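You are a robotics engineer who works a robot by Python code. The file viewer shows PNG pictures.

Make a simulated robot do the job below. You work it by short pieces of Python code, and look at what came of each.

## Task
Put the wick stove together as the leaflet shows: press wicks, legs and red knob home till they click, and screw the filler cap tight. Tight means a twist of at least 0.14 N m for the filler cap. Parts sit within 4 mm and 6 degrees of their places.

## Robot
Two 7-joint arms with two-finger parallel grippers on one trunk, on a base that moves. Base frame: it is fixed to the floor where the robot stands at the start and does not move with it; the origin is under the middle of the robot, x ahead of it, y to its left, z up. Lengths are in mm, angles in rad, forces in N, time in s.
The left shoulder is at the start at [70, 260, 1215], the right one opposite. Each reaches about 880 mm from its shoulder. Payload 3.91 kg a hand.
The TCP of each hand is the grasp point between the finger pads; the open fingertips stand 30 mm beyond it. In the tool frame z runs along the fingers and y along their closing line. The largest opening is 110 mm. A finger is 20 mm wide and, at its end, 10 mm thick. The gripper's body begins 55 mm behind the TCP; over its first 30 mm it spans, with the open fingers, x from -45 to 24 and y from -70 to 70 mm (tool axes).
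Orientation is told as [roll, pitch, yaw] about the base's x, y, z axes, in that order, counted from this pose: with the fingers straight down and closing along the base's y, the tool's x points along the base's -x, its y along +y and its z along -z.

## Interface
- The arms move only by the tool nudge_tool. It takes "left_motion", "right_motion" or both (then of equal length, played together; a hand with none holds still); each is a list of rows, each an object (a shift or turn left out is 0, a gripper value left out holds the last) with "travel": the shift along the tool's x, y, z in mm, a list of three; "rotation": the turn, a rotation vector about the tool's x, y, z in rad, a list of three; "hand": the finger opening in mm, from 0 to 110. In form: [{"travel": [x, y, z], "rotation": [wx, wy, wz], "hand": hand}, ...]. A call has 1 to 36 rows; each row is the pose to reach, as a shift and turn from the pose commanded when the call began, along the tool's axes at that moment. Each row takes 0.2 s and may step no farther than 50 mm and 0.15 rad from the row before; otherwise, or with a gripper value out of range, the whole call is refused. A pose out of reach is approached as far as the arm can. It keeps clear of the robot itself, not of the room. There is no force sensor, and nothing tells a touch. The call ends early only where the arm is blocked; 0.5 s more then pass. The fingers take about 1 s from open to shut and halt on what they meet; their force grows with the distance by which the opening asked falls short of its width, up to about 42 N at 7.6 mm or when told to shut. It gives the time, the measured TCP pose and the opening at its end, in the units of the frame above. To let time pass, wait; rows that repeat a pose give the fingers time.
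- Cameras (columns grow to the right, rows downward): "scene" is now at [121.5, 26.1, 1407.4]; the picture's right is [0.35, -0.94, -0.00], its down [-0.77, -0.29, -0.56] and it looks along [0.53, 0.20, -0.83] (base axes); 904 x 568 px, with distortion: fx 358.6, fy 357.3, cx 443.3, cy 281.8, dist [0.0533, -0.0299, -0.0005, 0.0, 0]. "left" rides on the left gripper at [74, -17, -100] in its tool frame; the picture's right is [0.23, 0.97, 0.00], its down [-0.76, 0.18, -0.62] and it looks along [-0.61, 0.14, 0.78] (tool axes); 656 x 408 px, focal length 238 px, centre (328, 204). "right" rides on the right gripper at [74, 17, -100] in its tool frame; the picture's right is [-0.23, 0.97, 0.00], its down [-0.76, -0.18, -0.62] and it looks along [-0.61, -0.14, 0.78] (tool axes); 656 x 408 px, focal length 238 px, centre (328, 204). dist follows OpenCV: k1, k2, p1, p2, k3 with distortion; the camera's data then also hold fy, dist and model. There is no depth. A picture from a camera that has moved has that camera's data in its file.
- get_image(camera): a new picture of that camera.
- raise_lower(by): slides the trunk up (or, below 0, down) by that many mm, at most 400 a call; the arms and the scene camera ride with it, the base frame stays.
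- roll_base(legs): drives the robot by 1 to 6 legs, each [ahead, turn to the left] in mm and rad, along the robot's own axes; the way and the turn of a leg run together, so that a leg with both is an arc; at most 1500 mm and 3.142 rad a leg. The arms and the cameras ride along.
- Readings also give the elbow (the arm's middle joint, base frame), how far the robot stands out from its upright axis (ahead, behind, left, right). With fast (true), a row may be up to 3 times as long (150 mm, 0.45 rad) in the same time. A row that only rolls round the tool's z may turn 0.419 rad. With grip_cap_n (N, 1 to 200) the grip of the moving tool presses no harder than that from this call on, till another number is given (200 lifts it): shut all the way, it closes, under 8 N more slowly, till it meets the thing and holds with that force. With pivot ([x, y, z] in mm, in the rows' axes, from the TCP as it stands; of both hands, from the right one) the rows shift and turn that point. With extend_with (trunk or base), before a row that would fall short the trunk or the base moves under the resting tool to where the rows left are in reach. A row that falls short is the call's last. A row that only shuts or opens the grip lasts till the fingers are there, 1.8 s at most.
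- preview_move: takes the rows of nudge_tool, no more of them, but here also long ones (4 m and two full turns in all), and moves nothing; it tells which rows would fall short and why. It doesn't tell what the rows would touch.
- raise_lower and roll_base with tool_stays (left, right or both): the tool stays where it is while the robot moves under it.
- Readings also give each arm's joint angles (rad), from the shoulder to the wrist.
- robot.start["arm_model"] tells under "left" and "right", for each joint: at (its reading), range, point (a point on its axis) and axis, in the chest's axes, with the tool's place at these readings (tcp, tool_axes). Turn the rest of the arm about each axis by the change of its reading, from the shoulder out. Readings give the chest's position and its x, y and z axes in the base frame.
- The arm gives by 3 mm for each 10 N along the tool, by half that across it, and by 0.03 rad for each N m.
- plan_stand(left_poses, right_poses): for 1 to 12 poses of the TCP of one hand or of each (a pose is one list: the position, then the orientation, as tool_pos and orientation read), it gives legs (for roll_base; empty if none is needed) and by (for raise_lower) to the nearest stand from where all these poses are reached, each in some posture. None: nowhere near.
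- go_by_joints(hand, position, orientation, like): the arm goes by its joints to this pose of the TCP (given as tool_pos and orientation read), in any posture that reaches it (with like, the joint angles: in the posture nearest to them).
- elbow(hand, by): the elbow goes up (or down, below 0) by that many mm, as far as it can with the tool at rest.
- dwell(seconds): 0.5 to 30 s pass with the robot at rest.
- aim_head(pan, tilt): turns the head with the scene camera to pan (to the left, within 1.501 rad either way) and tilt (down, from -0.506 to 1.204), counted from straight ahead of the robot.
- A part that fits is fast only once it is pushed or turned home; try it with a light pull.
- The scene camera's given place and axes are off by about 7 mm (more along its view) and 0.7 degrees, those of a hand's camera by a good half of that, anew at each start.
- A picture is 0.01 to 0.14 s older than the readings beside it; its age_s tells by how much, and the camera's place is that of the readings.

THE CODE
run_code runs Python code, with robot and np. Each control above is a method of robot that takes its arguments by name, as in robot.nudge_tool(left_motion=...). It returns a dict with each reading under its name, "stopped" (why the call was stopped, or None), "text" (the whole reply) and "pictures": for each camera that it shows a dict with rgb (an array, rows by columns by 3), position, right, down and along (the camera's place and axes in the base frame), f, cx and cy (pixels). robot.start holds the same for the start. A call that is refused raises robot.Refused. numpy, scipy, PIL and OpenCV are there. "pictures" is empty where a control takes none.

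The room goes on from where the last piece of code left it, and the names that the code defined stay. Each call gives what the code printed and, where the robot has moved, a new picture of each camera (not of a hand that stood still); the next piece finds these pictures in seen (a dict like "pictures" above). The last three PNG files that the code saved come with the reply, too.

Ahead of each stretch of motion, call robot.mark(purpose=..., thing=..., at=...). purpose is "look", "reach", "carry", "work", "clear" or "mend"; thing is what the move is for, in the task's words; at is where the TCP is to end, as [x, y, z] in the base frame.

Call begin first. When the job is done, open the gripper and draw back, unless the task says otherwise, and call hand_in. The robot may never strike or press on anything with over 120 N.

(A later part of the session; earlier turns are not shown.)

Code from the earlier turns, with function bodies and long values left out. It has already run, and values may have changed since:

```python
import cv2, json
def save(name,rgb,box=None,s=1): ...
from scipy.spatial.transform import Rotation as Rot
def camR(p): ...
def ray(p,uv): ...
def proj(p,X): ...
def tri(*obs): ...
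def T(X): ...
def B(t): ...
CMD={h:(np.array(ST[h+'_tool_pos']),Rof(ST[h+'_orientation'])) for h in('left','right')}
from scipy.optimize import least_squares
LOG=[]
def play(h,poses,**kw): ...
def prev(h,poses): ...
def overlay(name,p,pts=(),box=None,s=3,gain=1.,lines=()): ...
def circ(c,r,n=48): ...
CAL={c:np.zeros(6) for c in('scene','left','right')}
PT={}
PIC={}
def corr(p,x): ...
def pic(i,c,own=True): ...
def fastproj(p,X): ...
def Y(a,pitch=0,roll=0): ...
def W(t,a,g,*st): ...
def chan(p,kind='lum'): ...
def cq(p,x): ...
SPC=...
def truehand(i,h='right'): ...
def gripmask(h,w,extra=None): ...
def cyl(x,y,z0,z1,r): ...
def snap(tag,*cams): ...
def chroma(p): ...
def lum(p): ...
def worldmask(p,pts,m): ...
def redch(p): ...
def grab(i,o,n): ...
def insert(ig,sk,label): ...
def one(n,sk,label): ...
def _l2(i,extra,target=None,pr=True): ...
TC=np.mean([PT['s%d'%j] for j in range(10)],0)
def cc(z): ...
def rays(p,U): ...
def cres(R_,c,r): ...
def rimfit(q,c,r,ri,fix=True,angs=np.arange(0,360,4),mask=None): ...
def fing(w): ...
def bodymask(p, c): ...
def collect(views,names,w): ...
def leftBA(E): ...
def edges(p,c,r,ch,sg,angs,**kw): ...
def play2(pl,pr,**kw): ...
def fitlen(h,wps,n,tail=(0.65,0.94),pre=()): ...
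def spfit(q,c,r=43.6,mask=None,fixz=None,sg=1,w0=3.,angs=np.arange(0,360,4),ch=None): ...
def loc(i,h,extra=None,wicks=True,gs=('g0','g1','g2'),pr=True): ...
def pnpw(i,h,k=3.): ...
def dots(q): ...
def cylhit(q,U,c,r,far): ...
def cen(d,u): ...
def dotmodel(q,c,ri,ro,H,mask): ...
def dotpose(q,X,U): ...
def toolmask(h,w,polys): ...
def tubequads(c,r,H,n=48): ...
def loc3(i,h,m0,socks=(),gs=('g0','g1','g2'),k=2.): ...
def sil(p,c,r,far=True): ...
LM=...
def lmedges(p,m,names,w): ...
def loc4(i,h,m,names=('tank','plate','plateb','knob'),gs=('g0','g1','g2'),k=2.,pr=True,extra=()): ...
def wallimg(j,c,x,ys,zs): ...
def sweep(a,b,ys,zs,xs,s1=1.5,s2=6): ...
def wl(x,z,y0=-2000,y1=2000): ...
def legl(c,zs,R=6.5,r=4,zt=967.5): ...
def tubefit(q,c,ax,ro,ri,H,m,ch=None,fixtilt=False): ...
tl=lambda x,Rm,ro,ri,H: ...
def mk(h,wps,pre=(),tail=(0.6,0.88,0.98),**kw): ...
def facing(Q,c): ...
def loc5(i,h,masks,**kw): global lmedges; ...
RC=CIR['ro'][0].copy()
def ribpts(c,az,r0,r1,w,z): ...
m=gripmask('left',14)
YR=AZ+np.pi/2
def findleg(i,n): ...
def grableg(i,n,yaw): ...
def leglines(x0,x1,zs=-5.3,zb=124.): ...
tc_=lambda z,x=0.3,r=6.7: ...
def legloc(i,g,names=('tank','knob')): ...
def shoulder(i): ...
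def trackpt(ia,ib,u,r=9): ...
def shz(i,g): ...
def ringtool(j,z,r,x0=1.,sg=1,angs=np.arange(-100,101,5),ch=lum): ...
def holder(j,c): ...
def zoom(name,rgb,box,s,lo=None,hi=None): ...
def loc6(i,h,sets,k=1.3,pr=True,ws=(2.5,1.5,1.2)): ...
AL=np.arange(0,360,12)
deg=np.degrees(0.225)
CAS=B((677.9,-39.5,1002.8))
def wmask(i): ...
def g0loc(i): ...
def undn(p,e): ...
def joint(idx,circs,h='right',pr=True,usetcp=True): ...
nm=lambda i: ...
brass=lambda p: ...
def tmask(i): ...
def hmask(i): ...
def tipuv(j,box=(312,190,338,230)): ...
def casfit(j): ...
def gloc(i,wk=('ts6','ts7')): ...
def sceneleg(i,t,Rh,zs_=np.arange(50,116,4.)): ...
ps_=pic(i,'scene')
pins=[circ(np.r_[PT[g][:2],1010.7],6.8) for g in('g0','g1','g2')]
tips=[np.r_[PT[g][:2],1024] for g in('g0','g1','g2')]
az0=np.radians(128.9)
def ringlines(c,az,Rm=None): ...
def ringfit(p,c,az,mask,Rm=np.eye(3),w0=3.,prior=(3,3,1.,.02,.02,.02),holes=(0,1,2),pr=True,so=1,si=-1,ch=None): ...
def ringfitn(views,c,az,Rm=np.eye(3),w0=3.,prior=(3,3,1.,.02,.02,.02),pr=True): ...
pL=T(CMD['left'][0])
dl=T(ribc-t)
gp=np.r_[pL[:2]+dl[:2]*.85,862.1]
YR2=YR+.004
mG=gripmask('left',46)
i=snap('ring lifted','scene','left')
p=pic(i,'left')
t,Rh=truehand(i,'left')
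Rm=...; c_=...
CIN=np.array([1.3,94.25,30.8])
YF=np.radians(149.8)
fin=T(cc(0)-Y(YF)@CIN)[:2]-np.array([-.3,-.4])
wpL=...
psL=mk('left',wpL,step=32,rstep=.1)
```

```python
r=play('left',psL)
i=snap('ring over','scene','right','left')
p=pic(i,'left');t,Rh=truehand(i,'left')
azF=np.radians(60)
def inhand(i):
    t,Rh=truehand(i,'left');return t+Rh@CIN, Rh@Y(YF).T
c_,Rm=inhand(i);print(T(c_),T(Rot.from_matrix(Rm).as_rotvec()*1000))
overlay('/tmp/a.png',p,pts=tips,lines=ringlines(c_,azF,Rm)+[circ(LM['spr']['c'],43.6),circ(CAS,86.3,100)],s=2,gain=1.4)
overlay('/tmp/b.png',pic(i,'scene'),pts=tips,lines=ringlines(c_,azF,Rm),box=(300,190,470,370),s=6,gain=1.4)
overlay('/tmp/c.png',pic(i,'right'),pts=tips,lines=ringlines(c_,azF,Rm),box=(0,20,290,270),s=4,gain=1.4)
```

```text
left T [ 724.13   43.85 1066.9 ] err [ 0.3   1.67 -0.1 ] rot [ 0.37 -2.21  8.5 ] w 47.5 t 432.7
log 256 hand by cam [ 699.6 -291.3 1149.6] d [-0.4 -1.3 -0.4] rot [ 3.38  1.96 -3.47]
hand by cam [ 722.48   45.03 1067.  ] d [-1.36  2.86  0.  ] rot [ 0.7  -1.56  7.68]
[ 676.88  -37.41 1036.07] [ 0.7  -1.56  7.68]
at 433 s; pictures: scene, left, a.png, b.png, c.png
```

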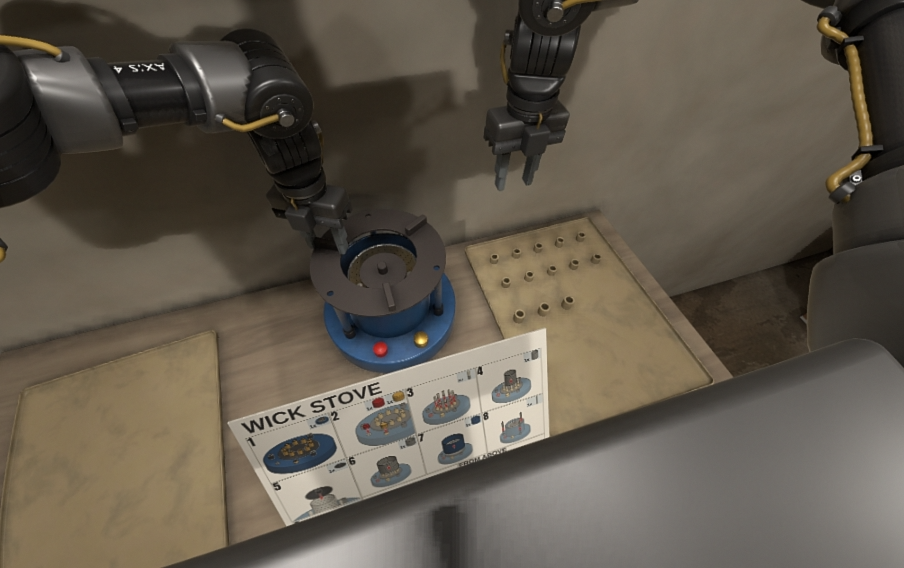

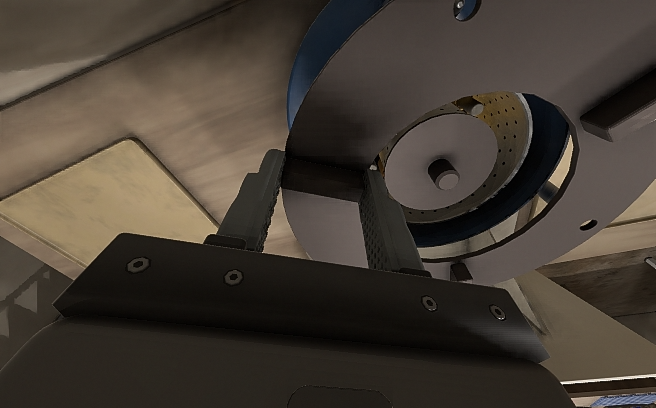

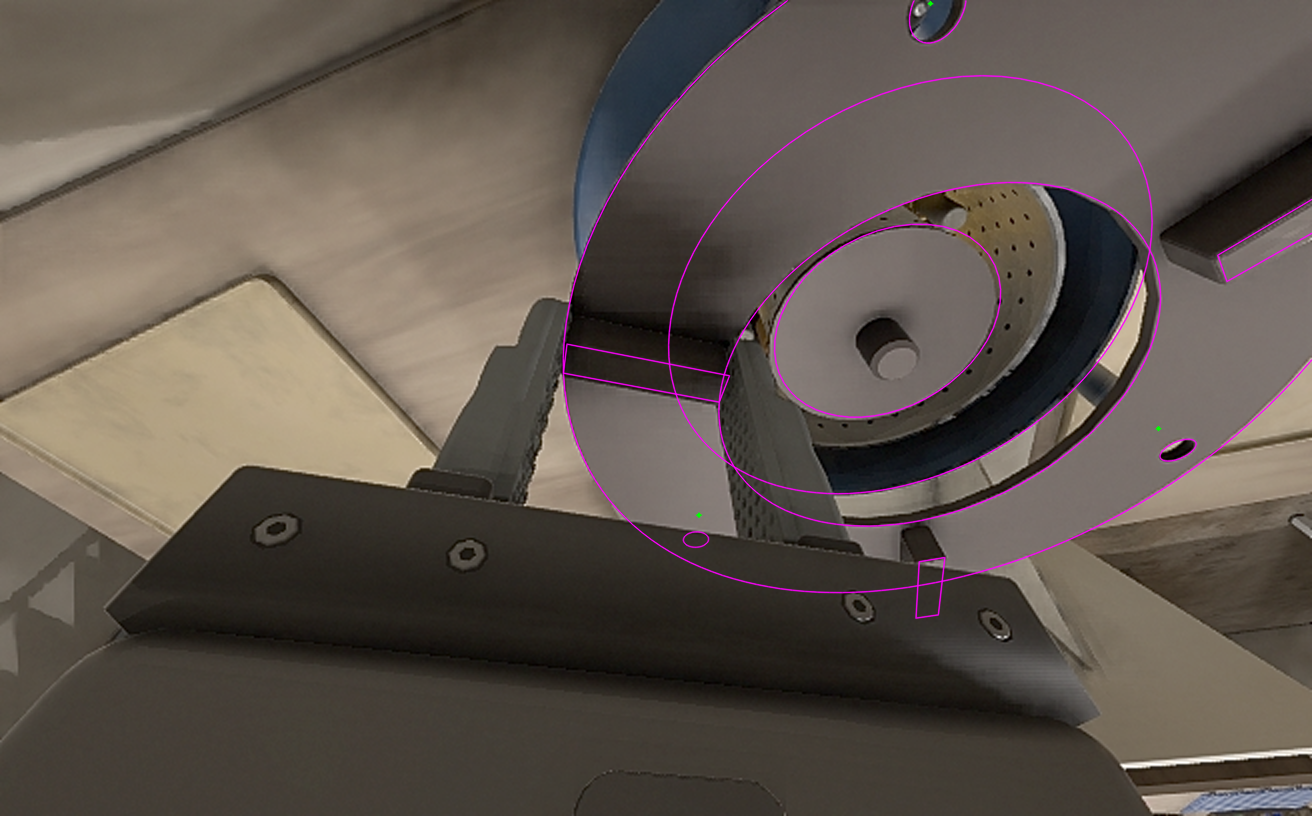

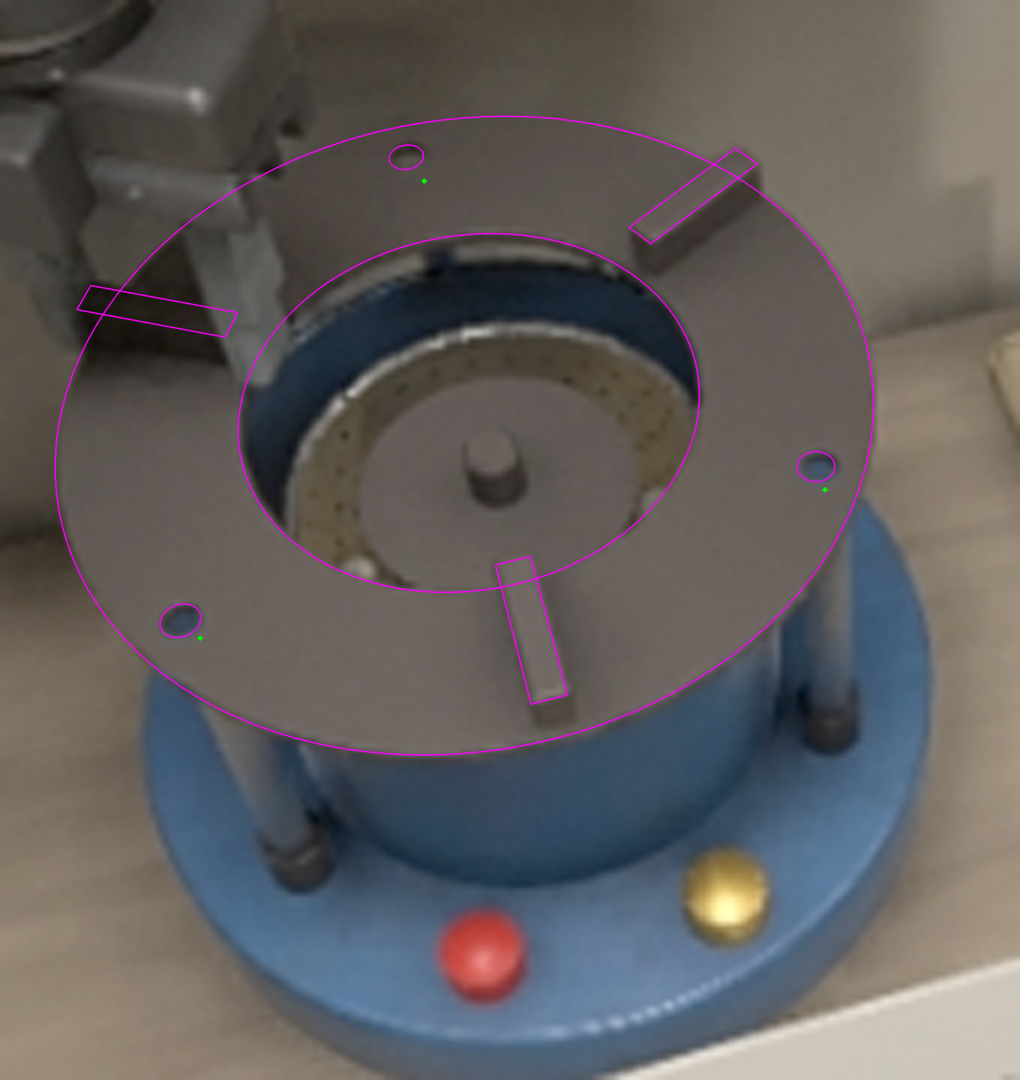

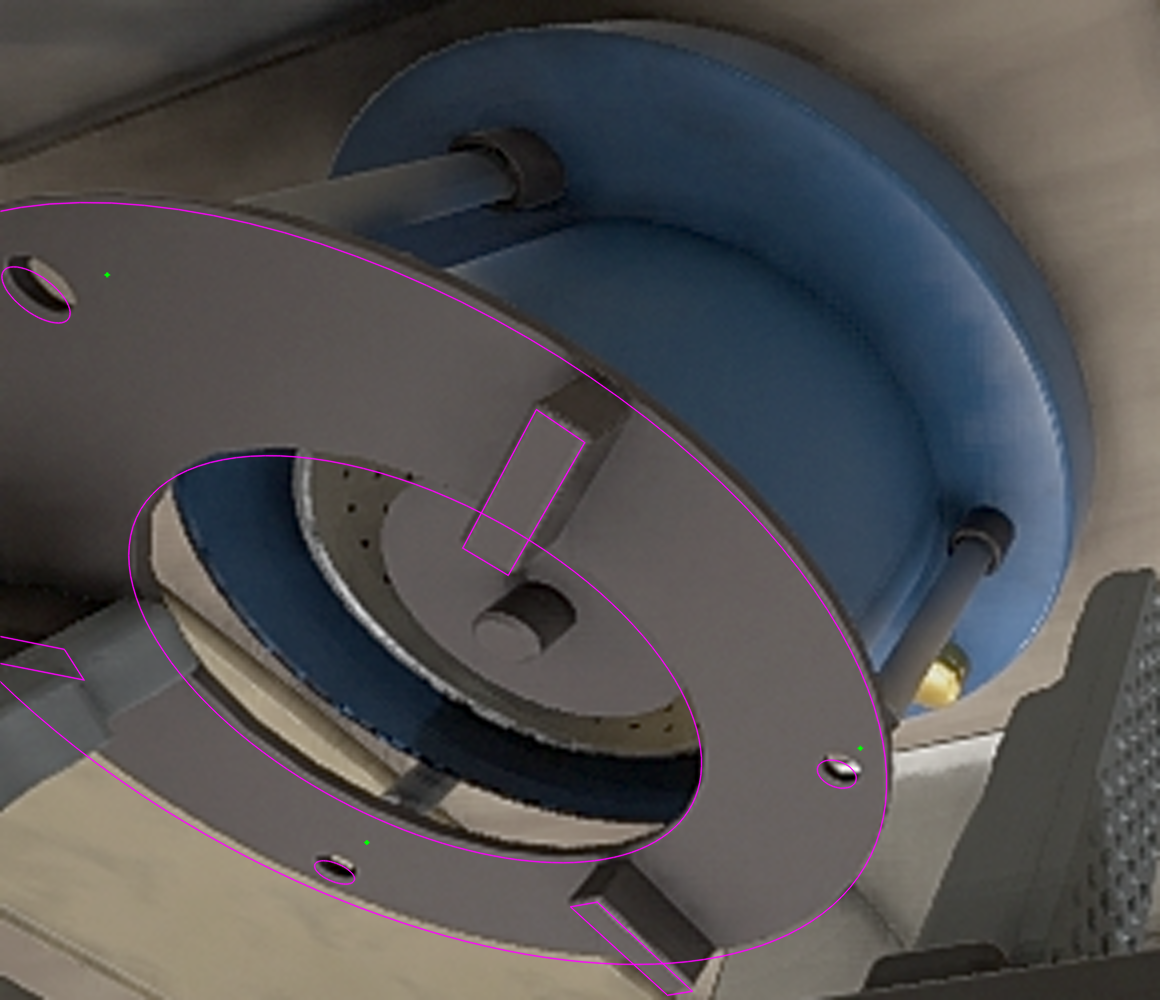

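```python
i=256
def ringmask(p,c,Rm,m,inner=True):
    """mask the ring's annulus (dilated) in picture p"""
    m=m.copy();a=np.zeros(m.shape,np.uint8)
    def poly(r,z): return np.round(fastproj(p,(circ(np.array([0,0,z]),r,120))@Rm.T+c)).astype(np.int32)
    for z in(0,-5): 
        b=np.zeros_like(a);cv2.fillPoly(b,[poly(122.5,z)],1);cv2.fillPoly(b,[poly(65.5,z)],0);a|=b
    return m|(a>0)
def leftloc(i):
    PIC[(i,'left')]=np.zeros(6);p=pic(i,'left');c_,Rm=inhand(i);m=ringmask(p,c_,Rm,mG)
    Sp=('spr',B((676.9,-40.2,993.8)),43.7,lum,-1,None,m,.3)
    Sc=('caso',B((677.8,-39.7,1002.8)),86.1,chroma,-1,None,m,.4)
    Sl=('slv',B((678.3,-41.7,990.3)),67.6,lum,-1,None,m,.4)
    St=('tank',LM['tank']['c'],LM['tank']['r'],chroma,-1,np.arange(10,80,3)+deg,m,.3)
    t,Rh=loc6(i,'left',[Sp,Sc,Sl,St],ws=(3,1.5,1.2))
    return holes(*inhand(i))
def holes(c_,Rm):
    out=[]
    for g,a in(('g0',0),('g2',120),('g1',240)):
        h=c_+Rm@B((105.7*np.cos(np.radians(a)),105.7*np.sin(np.radians(a)),-5));out.append(np.r_[T(h-PT[g])[:2],h[2]])
    print('ring',T(c_).round(2),'rot',T(Rot.from_matrix(Rm).as_rotvec()*1000).round(1),'holes-pins',np.round(out,1).tolist());return c_,Rm
c_,Rm=leftloc(i)
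p=pic(i,'left');t,Rh=truehand(i,'left')
# pin tip through hole
save('/tmp/a.png',p['rgb'],(445,0,490,30),20)
print('pin model px',proj(p,np.r_[PT['g0'][:2],1024]))
# scene, calibrated on tank, knob, spreader
def sceneloc(i,c_,Rm):
    PIC[(i,'scene')]=np.zeros(6);p=pic(i,'scene');m0=np.zeros(p['rgb'].shape[:2],bool);m=ringmask(p,c_,Rm,m0)
    m2=m.copy();worldmask(p,cyl(*TC[:2],880,1004,89),m2)
    b=cq(corr(LOG[i]['pics']['scene'],CAL['scene']),np.zeros(6));x=np.zeros(6)
    sets=[('tank',LM['tank']['c'],LM['tank']['r'],chroma,-1,None,m2),('knob',LM['knob']['c'],LM['knob']['r'],redch,-1,None,m),('spr',B((676.9,-40.2,993.8)),43.7,lum,0,np.arange(0,360,6),m),('tankb',cc(823.5),139.3,chroma,-1,'n',m0)]
    for w in(4,3):
        p=pic(i,'scene');S=[]
        for n,c0,r_,chf,sg,an,mm_ in sets:
            an=sil(p,c0,r_,True) if an is None else sil(p,c0,r_,False) if isinstance(an,str) else an
            e=edges(p,c0,r_,chf(p),sg,an,w=w,thr=.04,mask=mm_)
            if len(e)>5 and n!='tankb': S.append((n,c0,r_,undn(p,e)))
        def f(x,det=False):
            q=cq(b,x);o=[x/SPC['scene']/2];D=[]
            for n,c0,r_,xn in S:
                d=cres((q['position'],np.c_[xn,np.ones(len(xn))]@camR(q)),c0,r_);o.append(d/(.4*np.sqrt(max(len(d)/8,1))));D.append((n,len(d),np.median(d).round(2),np.median(np.abs(d)).round(2)))
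            return D if det else np.concatenate(o)
        x=least_squares(f,x,x_scale=SPC['scene'],loss='soft_l1').x;PIC[(i,'scene')]=x
    print(f(x,True),x)
sceneloc(i,c_,Rm)
ps_=pic(i,'scene');L_=lum(ps_)
for g,a in(('g0',0),('g2',120),('g1',240)):
    h=c_+Rm@B((105.7*np.cos(np.radians(a)),105.7*np.sin(np.radians(a)),0));print(g,'hole model px',proj(ps_,h).round(2))
overlay('/tmp/b.png',ps_,pts=tips,lines=ringlines(c_,azF,Rm),box=(305,200,455,325),s=8,gain=1.2)
PIC[(i,'right')]=np.zeros(6);p=pic(i,'right');m=ringmask(p,c_,Rm,gripmask('right',40));m2=m.copy();worldmask(p,cyl(*TC[:2],880,1004,89),m2)
loc6(i,'right',[('spr',B((676.9,-40.2,993.8)),43.7,lum,0,None,m,.3),('caso',B((677.8,-39.7,1002.8)),86.1,chroma,-1,None,m,.4),('slv',B((678.3,-41.7,990.3)),67.6,lum,-1,None,m,.4),('tank',LM['tank']['c'],LM['tank']['r'],chroma,-1,None,m2,.3),('tankb',cc(823.3),139.3,chroma,-1,np.arange(-130,-40,3),m2,2.)],ws=(3,2,1.5))
overlay('/tmp/c.png',pic(i,'right'),pts=tips,lines=ringlines(c_,azF,Rm)+[circ(PT[g],10.3) for g in('g0','g1')],box=(0,20,290,270),s=4,gain=1.4)
```

```text
loc [('spr', 56, 0.23, 0.26), ('caso', 33, -0.46, 0.46), ('slv', 47, 0.25, 0.36), ('tank', 18, 0.03, 0.06)] true-cmd [-0.18  2.08 -0.41] rot [-4.2  6.1 11.4]
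ring [ 678.13  -38.52 1036.41] rot [-4.2  6.1 11.4] holes-pins [[0.9, 3.1, 1030.8], [-0.3, 1.2, 1031.4], [1.9, 1.1, 1032.1]]
pin model px [[463.26   5.16]]
Traceback (most recent call last):
  File "code218", line 46, in <module>
    sceneloc(i,c_,Rm)
    ~~~~~~~~^^^^^^^^^
  File "code218", line 30, in sceneloc
    m2=m.copy();worldmask(p,cyl(*TC[:2],880,1004,89),m2)
                ~~~~~~~~~^^^^^^^^^^^^^^^^^^^^^^^^^^^^^^^
  File "code85", line 5, in worldmask
    if np.abs(u).max()<5000 and ((pts-p['position'])@p['along']).min()>5: cv2.fillConvexPoly(m,cv2.convexHull(np.round(u).astype(np.int32)),1)
                                                                          ~~~~~~~~~~~~~~~~~~^^^^^^^^^^^^^^^^^^^^^^^^^^^^^^^^^^^^^^^^^^^^^^^^^^
cv2.error: OpenCV(4.12.0) :-1: error: (-5:Bad argument) in function 'fillConvexPoly'
> Overload resolution failed:
>  - img data type = bool is not supported
>  - Expected Ptr<cv::UMat> for argument 'img'
at 433 s; pictures: a.png
```

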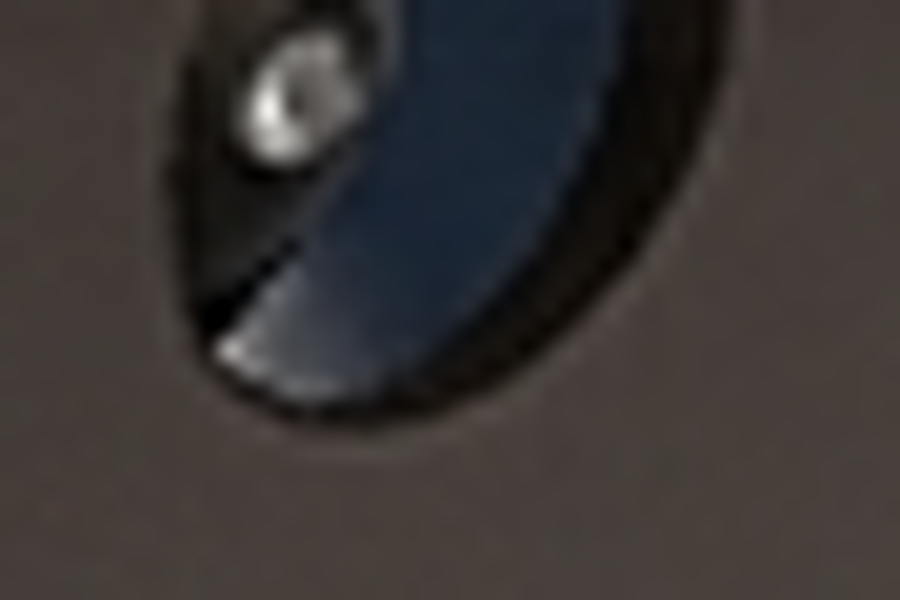

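```python
_rm=ringmask
def ringmask(p,c,Rm,m): return _rm(p,c,Rm,m.astype(bool)).astype(np.uint8)
i=256
sceneloc(i,c_,Rm)
ps_=pic(i,'scene');L_=lum(ps_)
overlay('/tmp/b.png',ps_,pts=tips,lines=ringlines(c_,azF,Rm),box=(305,200,455,325),s=8,gain=1.2)
def rightloc(i,withring=True):
    PIC[(i,'right')]=np.zeros(6);p=pic(i,'right');m=gripmask('right',40).astype(np.uint8)
    if withring: m=ringmask(p,c_,Rm,m)
    m2=m.copy();worldmask(p,cyl(*TC[:2],880,1004,89),m2)
    ch=lambda p:np.sqrt(chan(p,'r')+5)
    return loc6(i,'right',[('spr',B((676.9,-40.2,993.8)),43.7,lum,0,None,m,.3),('caso',B((677.8,-39.7,1002.8)),86.1,chroma,-1,None,m,.4),('slv',B((678.3,-41.7,990.3)),67.6,lum,-1,None,m,.4),('tank',LM['tank']['c'],LM['tank']['r'],chroma,-1,None,m2,.3)]+[(k,np.r_[PT[k][:2],844.7],6.55,lum,1,AL,m,.5) for k in('w5','w6','w7','w8','w9')],ws=(3,2,1.5))
rightloc(256);rightloc(253,False)
overlay('/tmp/c.png',pic(i,'right'),pts=tips,lines=ringlines(c_,azF,Rm)+[circ(PT[g],10.3) for g in('g0','g1')],box=(0,20,290,270),s=4,gain=1.4)
overlay('/tmp/a.png',pic(253,'right'),pts=tips,lines=pins+[circ(PT[g],10.3) for g in('g0','g1')],box=(0,20,290,270),s=4,gain=1.4)
```

```text
[('tank', 24, np.float64(0.07), np.float64(0.2)), ('knob', 62, np.float64(0.01), np.float64(0.12)), ('spr', 44, np.float64(-0.07), np.float64(0.23))] [-1.22  0.09 -0.23  0.    0.   -0.  ]
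  loc [('spr', 64, 0.05, 0.15), ('caso', 39, -0.36, 0.43), ('slv', 49, 0.18, 0.34), ('tank', 21, 0.11, 0.13), ('w5', 30, 0.04, 0.2), ('w6', 30, -0.09, 0.21), ('w7', 30, -0.1, 0.19), ('w8', 30, 0.02, 0.16), ('w9', 30, -0.12, 0.16)] true-cmd [-0.76 -1.29  1.13] rot [ 2.6  3.5 -2.4]
  loc [('spr', 66, -0.14, 0.2), ('caso', 70, -0.06, 0.13), ('slv', 69, 0.09, 0.12), ('tank', 28, 0.17, 0.22), ('w5', 30, 0.0, 0.23), ('w6', 30, 0.02, 0.12), ('w7', 30, 0.08, 0.16), ('w8', 30, -0.06, 0.11), ('w9', 30, -0.08, 0.25)] true-cmd [-1.41  0.27  1.62] rot [ 0.   4.3 -1.6]
at 433 s; pictures: b.png, c.png, a.png
```

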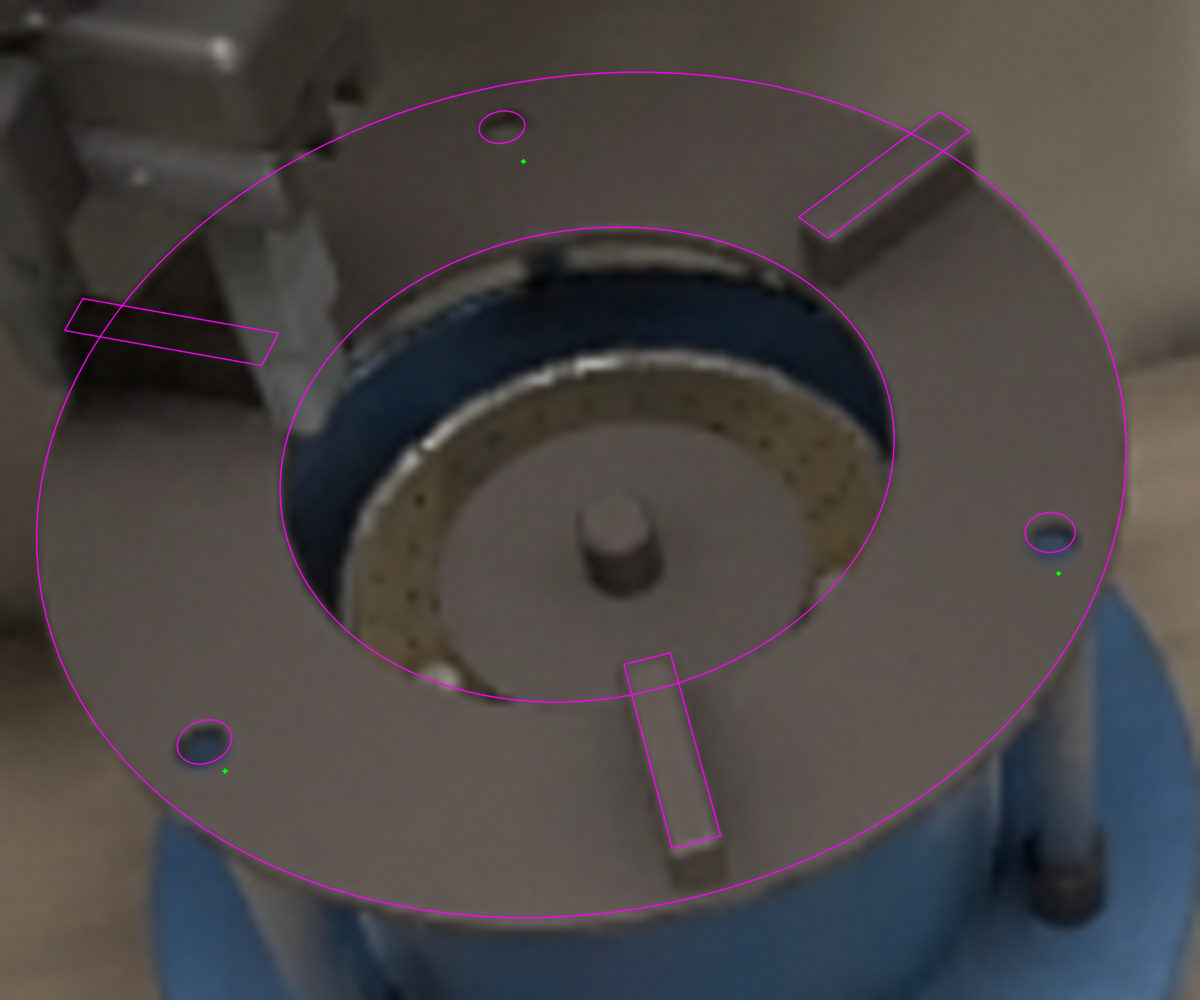

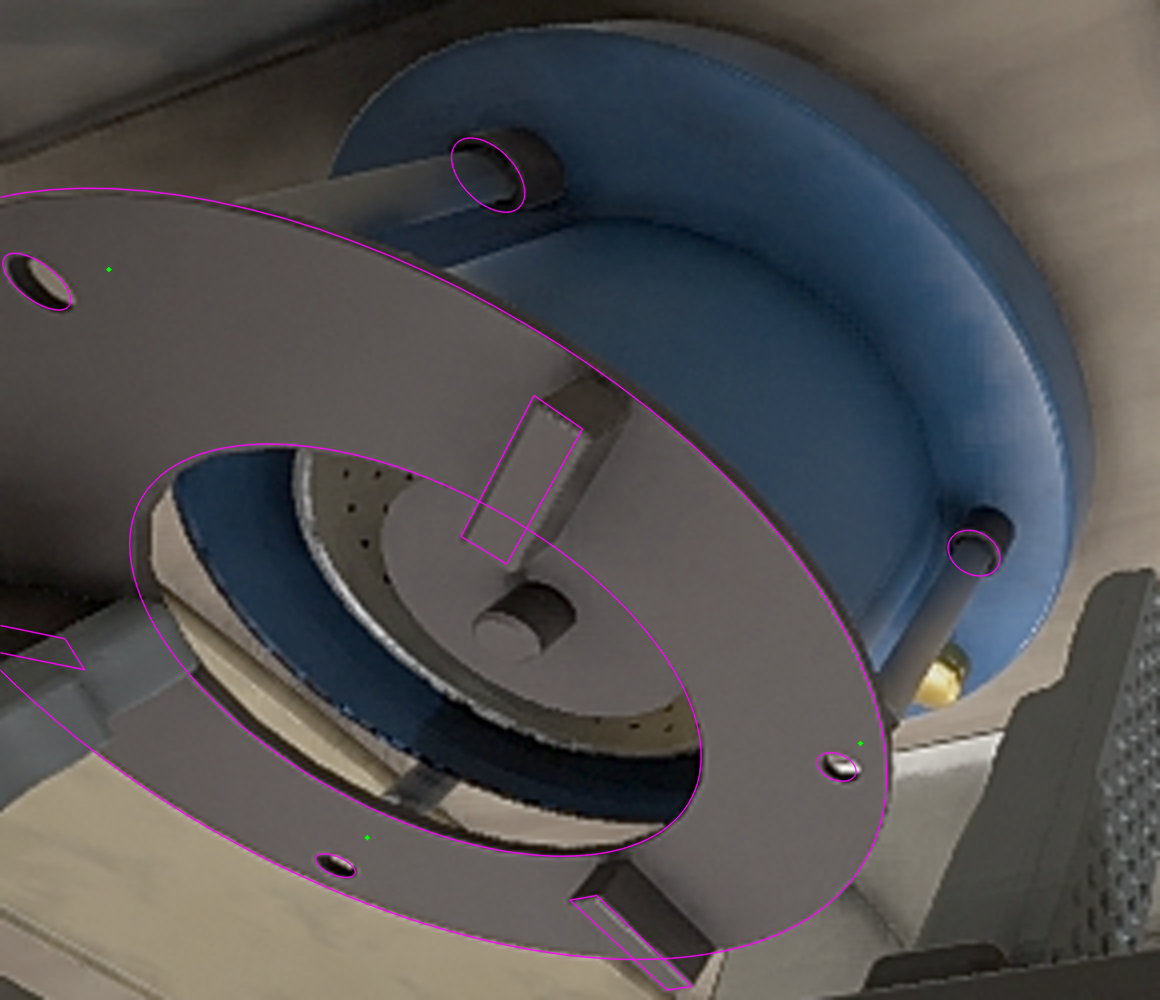

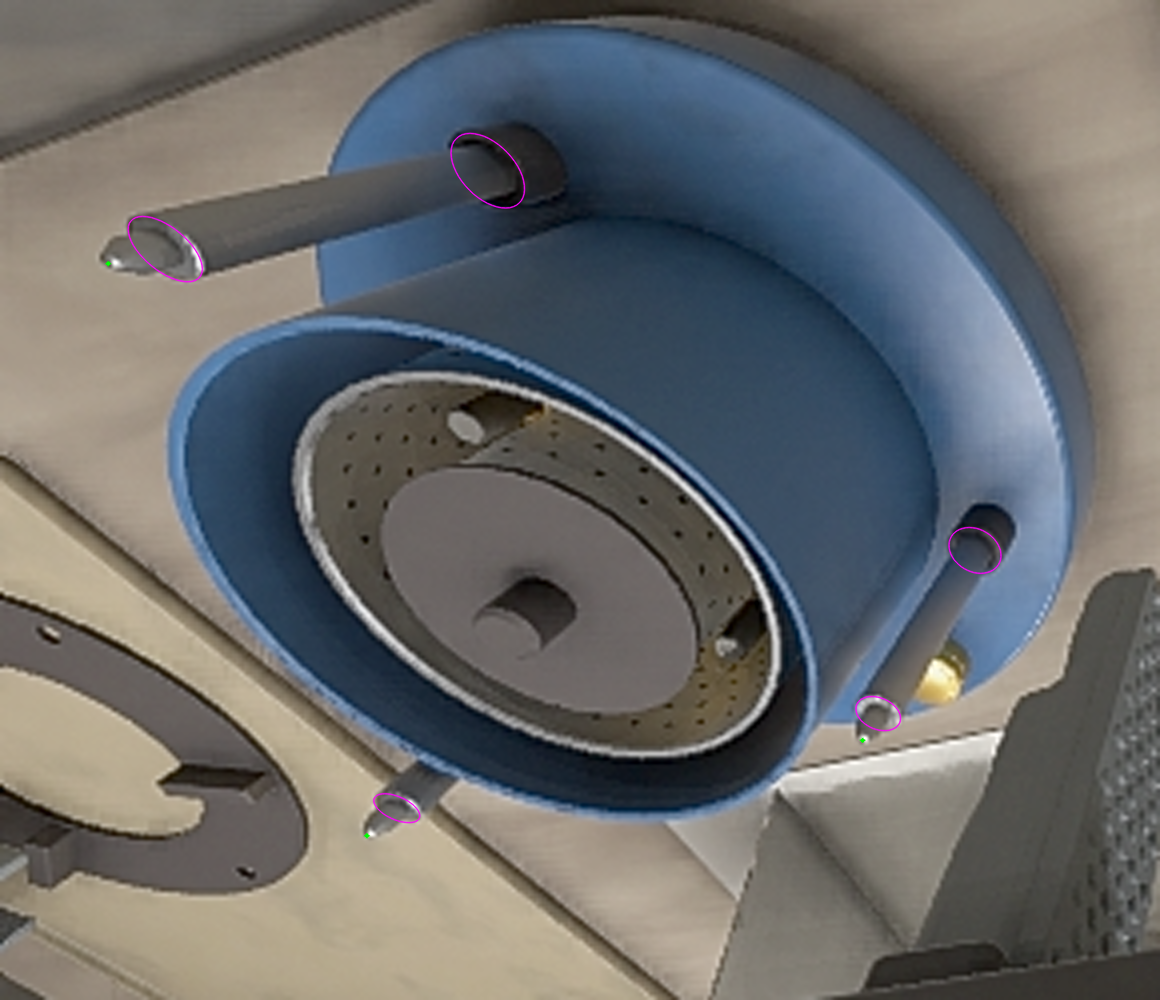

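```python
i=256;ps_=pic(i,'scene');pr_=pic(i,'right')
US={'g0':(502,130),'g1':(1052,539),'g2':(204,745)};UR={'g0':(40.5,283),'g1':(840,768.5),'g2':(337,866)}
for g in US:
    us=(305+(US[g][0]+.5)/8-.5,200+(US[g][1]+.5)/8-.5);ur=((UR[g][0]+.5)/4-.5,20+(UR[g][1]+.5)/4-.5)
    X,e=tri((ps_,us),(pr_,ur));print(g,T(X-PT[g])[:2].round(2),X[2].round(2),e)
m0=np.zeros(ps_['rgb'].shape[:2],np.uint8);t,Rh=truehand(i,'left')
hand=np.array([t+Rh@np.array([x_,y_,z_]) for x_ in(-45,30) for y_ in(-70,70) for z_ in(-55,-120)]);fing=np.array([t+Rh@np.array([x_,y_,z_]) for x_ in(-14,14) for y_ in(-42,42) for z_ in(-55,33)])
mr=gripmask('right',40).astype(np.uint8)
for p_,m_ in((ps_,m0),(pr_,mr)): worldmask(p_,hand,m_);worldmask(p_,fing,m_)
c2,Rm2=ringfitn([(ps_,m0,(0,1,2),0,0,None),(pr_,mr,(0,1,2),0,0,None)],c_,azF,Rm,w0=2.,prior=(2,2,2,.01,.01,.01))
holes(c2,Rm2)
# left picture: offset of hole g0 from pin
p=pic(i,'left');o,d=ray(p,(459.65,4.25));X=o+d*(1024-o[2])/d[2];h=c_+Rm@B((105.7,0,-5));print('g0 by left',T(h-X)[:2])
```

```text
g0 [0.52 3.22] 1035.16 [0.1, 0.1]
g1 [0.53 1.06] 1036.35 [0.0, 0.0]
g2 [-0.93  1.34] 1036.02 [0.0, 0.0]
[(0, 'of', 30, -0.08, 0.15), (0, 'on', 40, -0.48, 0.56), (0, 'in', 37, -0.02, 0.16), (0, 'if', 54, 0.03, 0.14), (0, 'h0', 20, 0.03, 0.15), (0, 'h1', 20, 0.08, 0.14), (0, 'h2', 5, 0.36, 0.36), (1, 'of', 38, -0.19, 0.22), (1, 'on', 43, -0.35, 0.36), (1, 'in', 35, -0.08, 0.38), (1, 'if', 58, 0.23, 0.27), (1, 'h0', 20, -0.14, 0.35), (1, 'h1', 20, 0.13, 0.4), (1, 'h2', 20, 0.1, 0.18)] sd [0.05 0.05 0.05 0.64 0.64 0.69]
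ring [ 677.34  -38.47 1036.2 ] rot [-3.3  2.8  7.5] holes-pins [[0.1, 2.7, 1030.9], [-0.7, 1.4, 1031.0], [0.8, 1.4, 1031.7]]
g0 by left [0.12 1.49]
at 433 s; pictures: none, as the robot has not moved
```

```python
pL=T(CMD['left'][0]);xL,yL=pL[0]+.25,pL[1]-1.5;YF2=YF-.004
r=play('left',[(B((xL,yL,z)),Y(YF2),0) for z in(1065,1061.5,1058.3,1057.2)])
i=snap('ring on cones','scene','right','left')
def ringmeasure(i,held=True,c0=None,Rm0=None):
    global c_,Rm
    if held: c_,Rm=leftloc(i)
    else: c_,Rm=c0,Rm0
    sceneloc(i,c_,Rm);rightloc(i);ps_=pic(i,'scene');pr_=pic(i,'right')
    m0=np.zeros(ps_['rgb'].shape[:2],np.uint8);mr=gripmask('right',40).astype(np.uint8)
    t,Rh=truehand(i,'left')
    hand=np.array([t+Rh@np.array([x_,y_,z_]) for x_ in(-45,30) for y_ in(-70,70) for z_ in(-55,-120)]);fing=np.array([t+Rh@np.array([x_,y_,z_]) for x_ in(-14,14) for y_ in(-48,48) for z_ in(-55,33)])
    for p_,m_ in((ps_,m0),(pr_,mr)): worldmask(p_,hand,m_);worldmask(p_,fing,m_)
    c2,Rm2=ringfitn([(ps_,m0,(0,1,2),0,0,None),(pr_,mr,(0,1,2),0,0,None)],c_,azF,Rm,w0=2.,prior=(2,2,2,.01,.01,.01),pr=False)
    holes(c2,Rm2)
    overlay('/tmp/b.png',ps_,pts=tips,lines=ringlines(c2,azF,Rm2),box=(305,200,455,335),s=8,gain=1.2)
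    overlay('/tmp/c.png',pr_,pts=tips,lines=ringlines(c2,azF,Rm2),box=(0,20,290,270),s=4,gain=1.4)
    return c2,Rm2
c2,Rm2=ringmeasure(i)
p=pic(i,'left');overlay('/tmp/a.png',p,pts=tips,lines=ringlines(c_,azF,Rm),box=(435,0,495,35),s=16,gain=1.4)
```

```text
left T [ 725.16   41.15 1055.4 ] err [ 1.07  0.48 -1.8 ] rot [4.36 3.87 2.49] w 47.5 t 433.7
log 257 hand by cam [ 699.61 -291.3  1149.5 ] d [-0.39 -1.3  -0.5 ] rot [ 3.36  1.9  -3.42]
hand by cam [ 723.82   41.92 1056.04] d [-0.27  1.24 -1.16] rot [5.12 3.06 1.98]
  loc [('spr', 54, 0.09, 0.14), ('caso', 29, -0.44, 0.46), ('slv', 46, 0.27, 0.29), ('tank', 18, 0.02, 0.08)] true-cmd [-0.05  0.85  0.17] rot [ 0.8 10.4  4.7]
ring [ 677.5   -40.6  1026.99] rot [ 0.8 10.4  0.7] holes-pins [[0.3, -0.1, 1020.9], [0.0, -0.3, 1022.6], [0.3, -0.4, 1022.5]]
[('tank', 23, np.float64(0.09), np.float64(0.18)), ('knob', 62, np.float64(0.07), np.float64(0.16)), ('spr', 57, np.float64(0.04), np.float64(0.26))] [-1.46  0.02 -0.48  0.    0.   -0.  ]
  loc [('spr', 66, 0.09, 0.18), ('caso', 32, -0.42, 0.5), ('slv', 53, 0.17, 0.32), ('tank', 19, 0.14, 0.15), ('w5', 30, -0.01, 0.29), ('w6', 30, -0.06, 0.18), ('w7', 30, -0.15, 0.21), ('w8', 30, 0.01, 0.16), ('w9', 30, -0.12, 0.17)] true-cmd [-0.39 -1.28  1.21] rot [ 2.8  5.  -1.9]
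ring [ 677.05  -40.57 1026.82] rot [-0.8  6.3 -2.5] holes-pins [[-0.2, -0.4, 1021.2], [-0.1, -0.1, 1022.1], [-0.4, -0.2, 1022.2]]
at 434 s; pictures: scene, left, b.png, c.png, a.png
```

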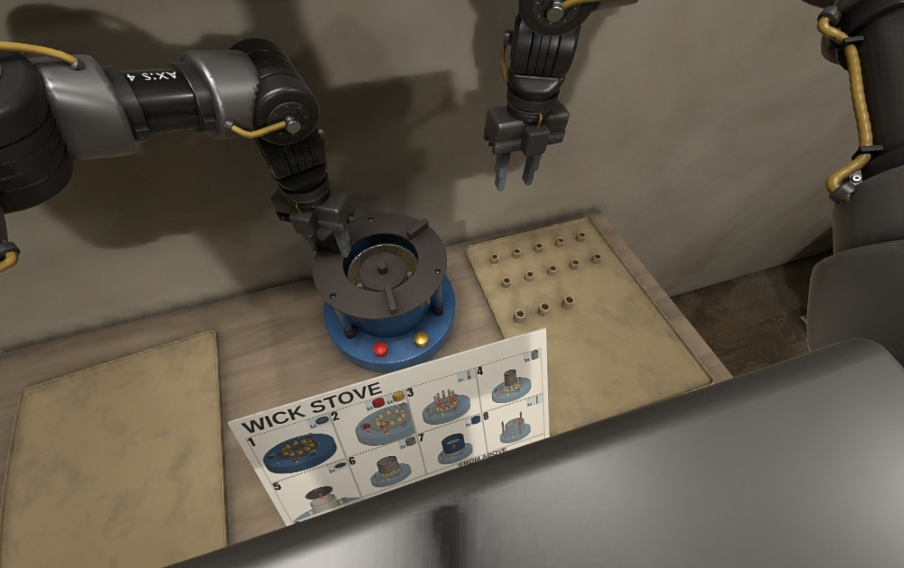

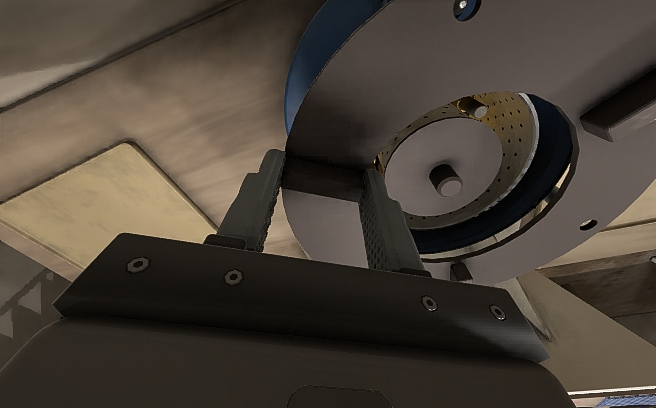

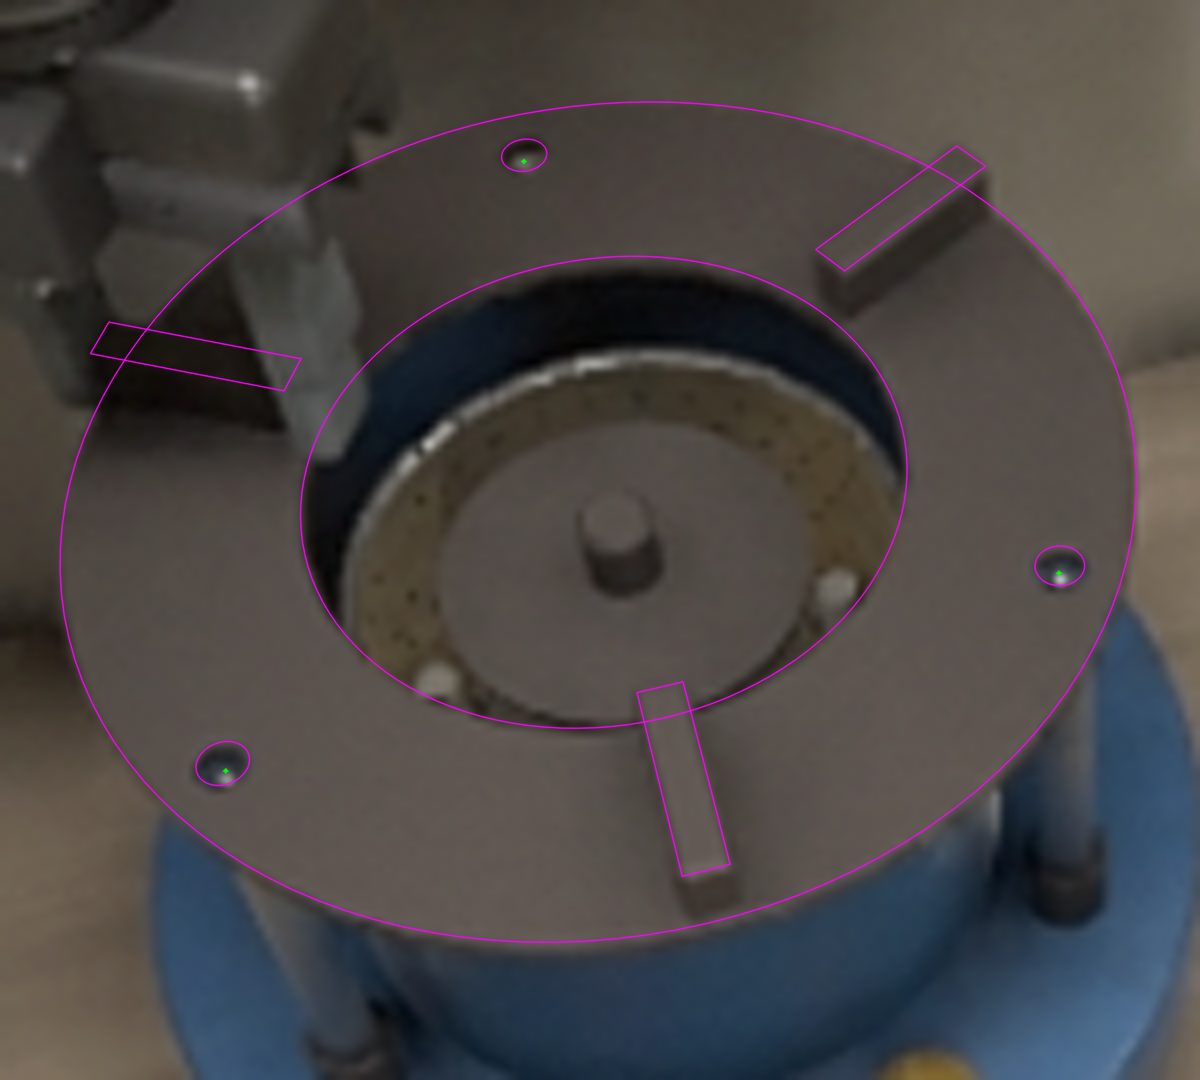

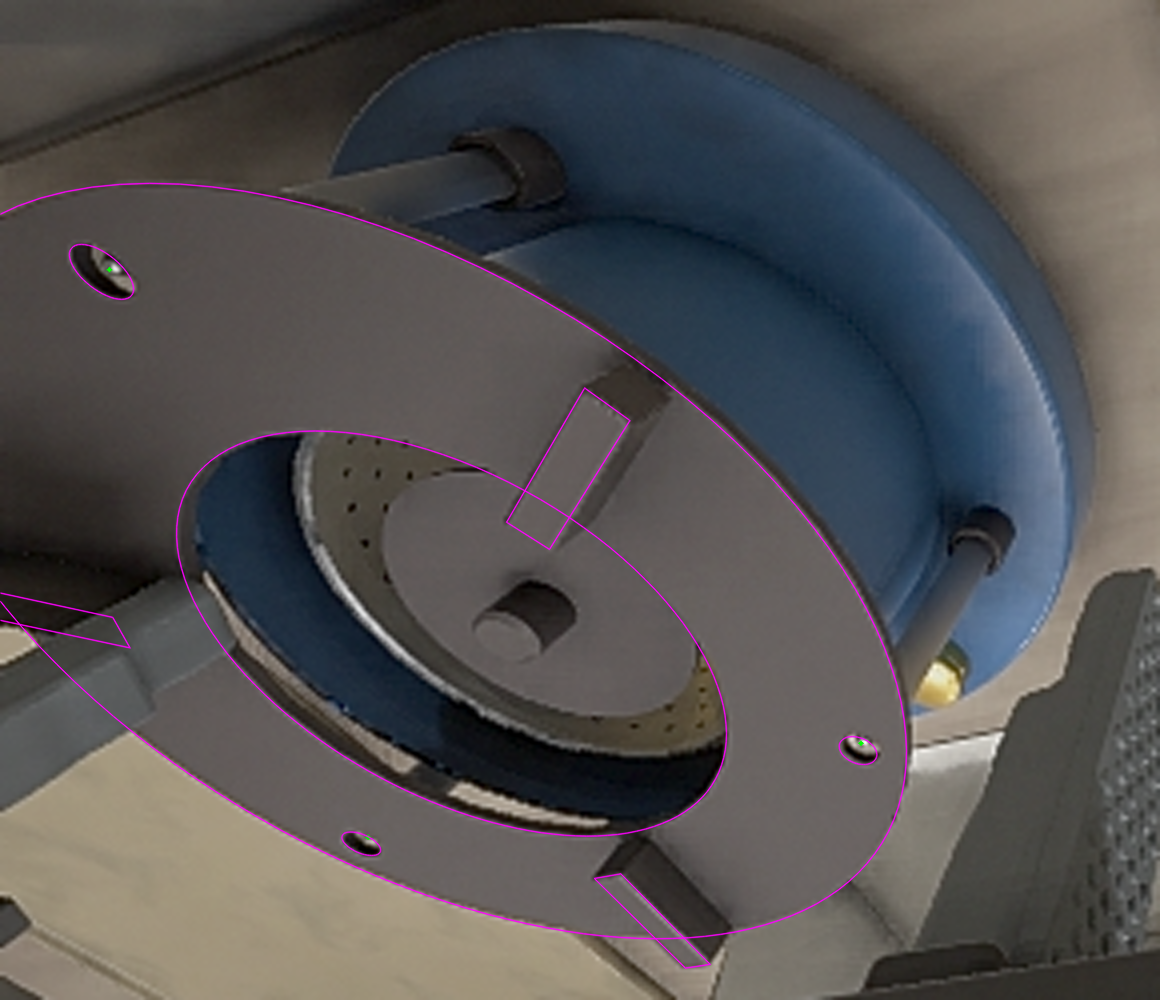

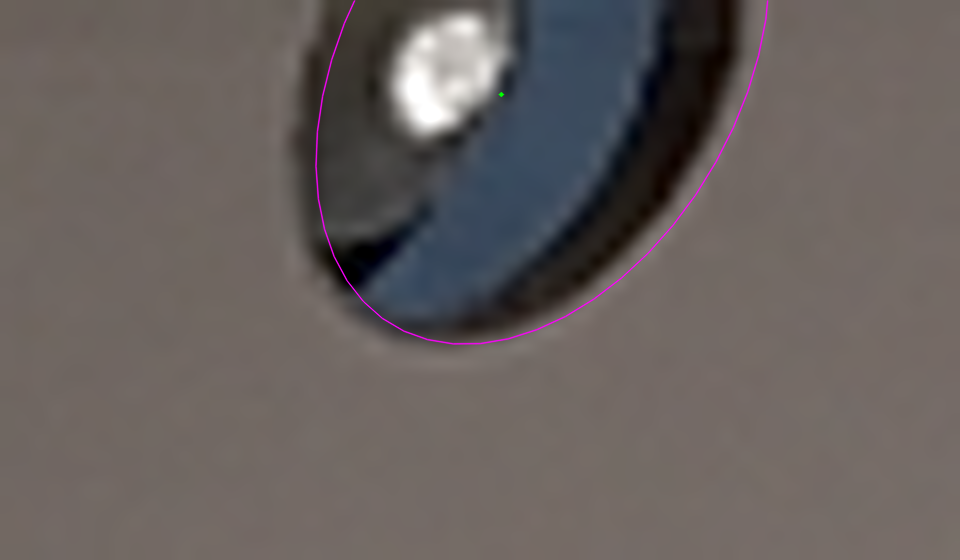

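```python
xL+=.1;yL+=.35;YF3=YF2+.002
r=play('left',[(B((xL,yL,z)),Y(YF3),0) for z in(1054.5,1051,1048,1046.4,1045.9)])
i=snap('ring down','scene','right','left')
c2,Rm2=ringmeasure(i)
```

```text
left T [ 724.45   42.54 1045.3 ] err [ 0.26  1.52 -0.6 ] rot [-0.65  1.25 -2.5 ] w 47.5 t 434.8
log 258 hand by cam [ 699.34 -291.24 1149.68] d [-0.66 -1.24 -0.32] rot [ 3.31  1.68 -3.42]
hand by cam [ 724.79   41.84 1045.86] d [ 0.6   0.82 -0.04] rot [-0.64 -0.29 -0.39]
  loc [('spr', 54, -0.04, 0.12), ('slv', 47, 0.03, 0.19), ('tank', 18, 0.02, 0.06)] true-cmd [-0.2   0.06  0.24] rot [-0.4  2.5 -0.2]
ring [ 677.45  -40.94 1015.48] rot [-0.4  2.5 -2.2] holes-pins [[0.3, -0.8, 1010.2], [0.3, -0.5, 1010.6], [0.0, -0.6, 1010.7]]
[('tank', 22, np.float64(0.16), np.float64(0.22)), ('knob', 62, np.float64(0.11), np.float64(0.12)), ('spr', 59, np.float64(0.07), np.float64(0.32))] [-1.04 -0.18 -0.56 -0.    0.    0.  ]
  loc [('spr', 66, -0.02, 0.18), ('slv', 58, 0.01, 0.19), ('tank', 18, 0.06, 0.09), ('w5', 30, 0.01, 0.26), ('w6', 30, -0.04, 0.18), ('w7', 30, -0.09, 0.19), ('w8', 30, 0.02, 0.14), ('w9', 30, -0.04, 0.17)] true-cmd [-0.93 -1.01  1.17] rot [ 1.8  3.2 -2.3]
ring [ 677.57  -40.31 1015.59] rot [-3.1  2.  -3.6] holes-pins [[0.4, -0.3, 1010.4], [0.5, 0.2, 1010.4], [0.0, 0.1, 1011.0]]
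at 435 s; pictures: scene, left, b.png, c.png
```

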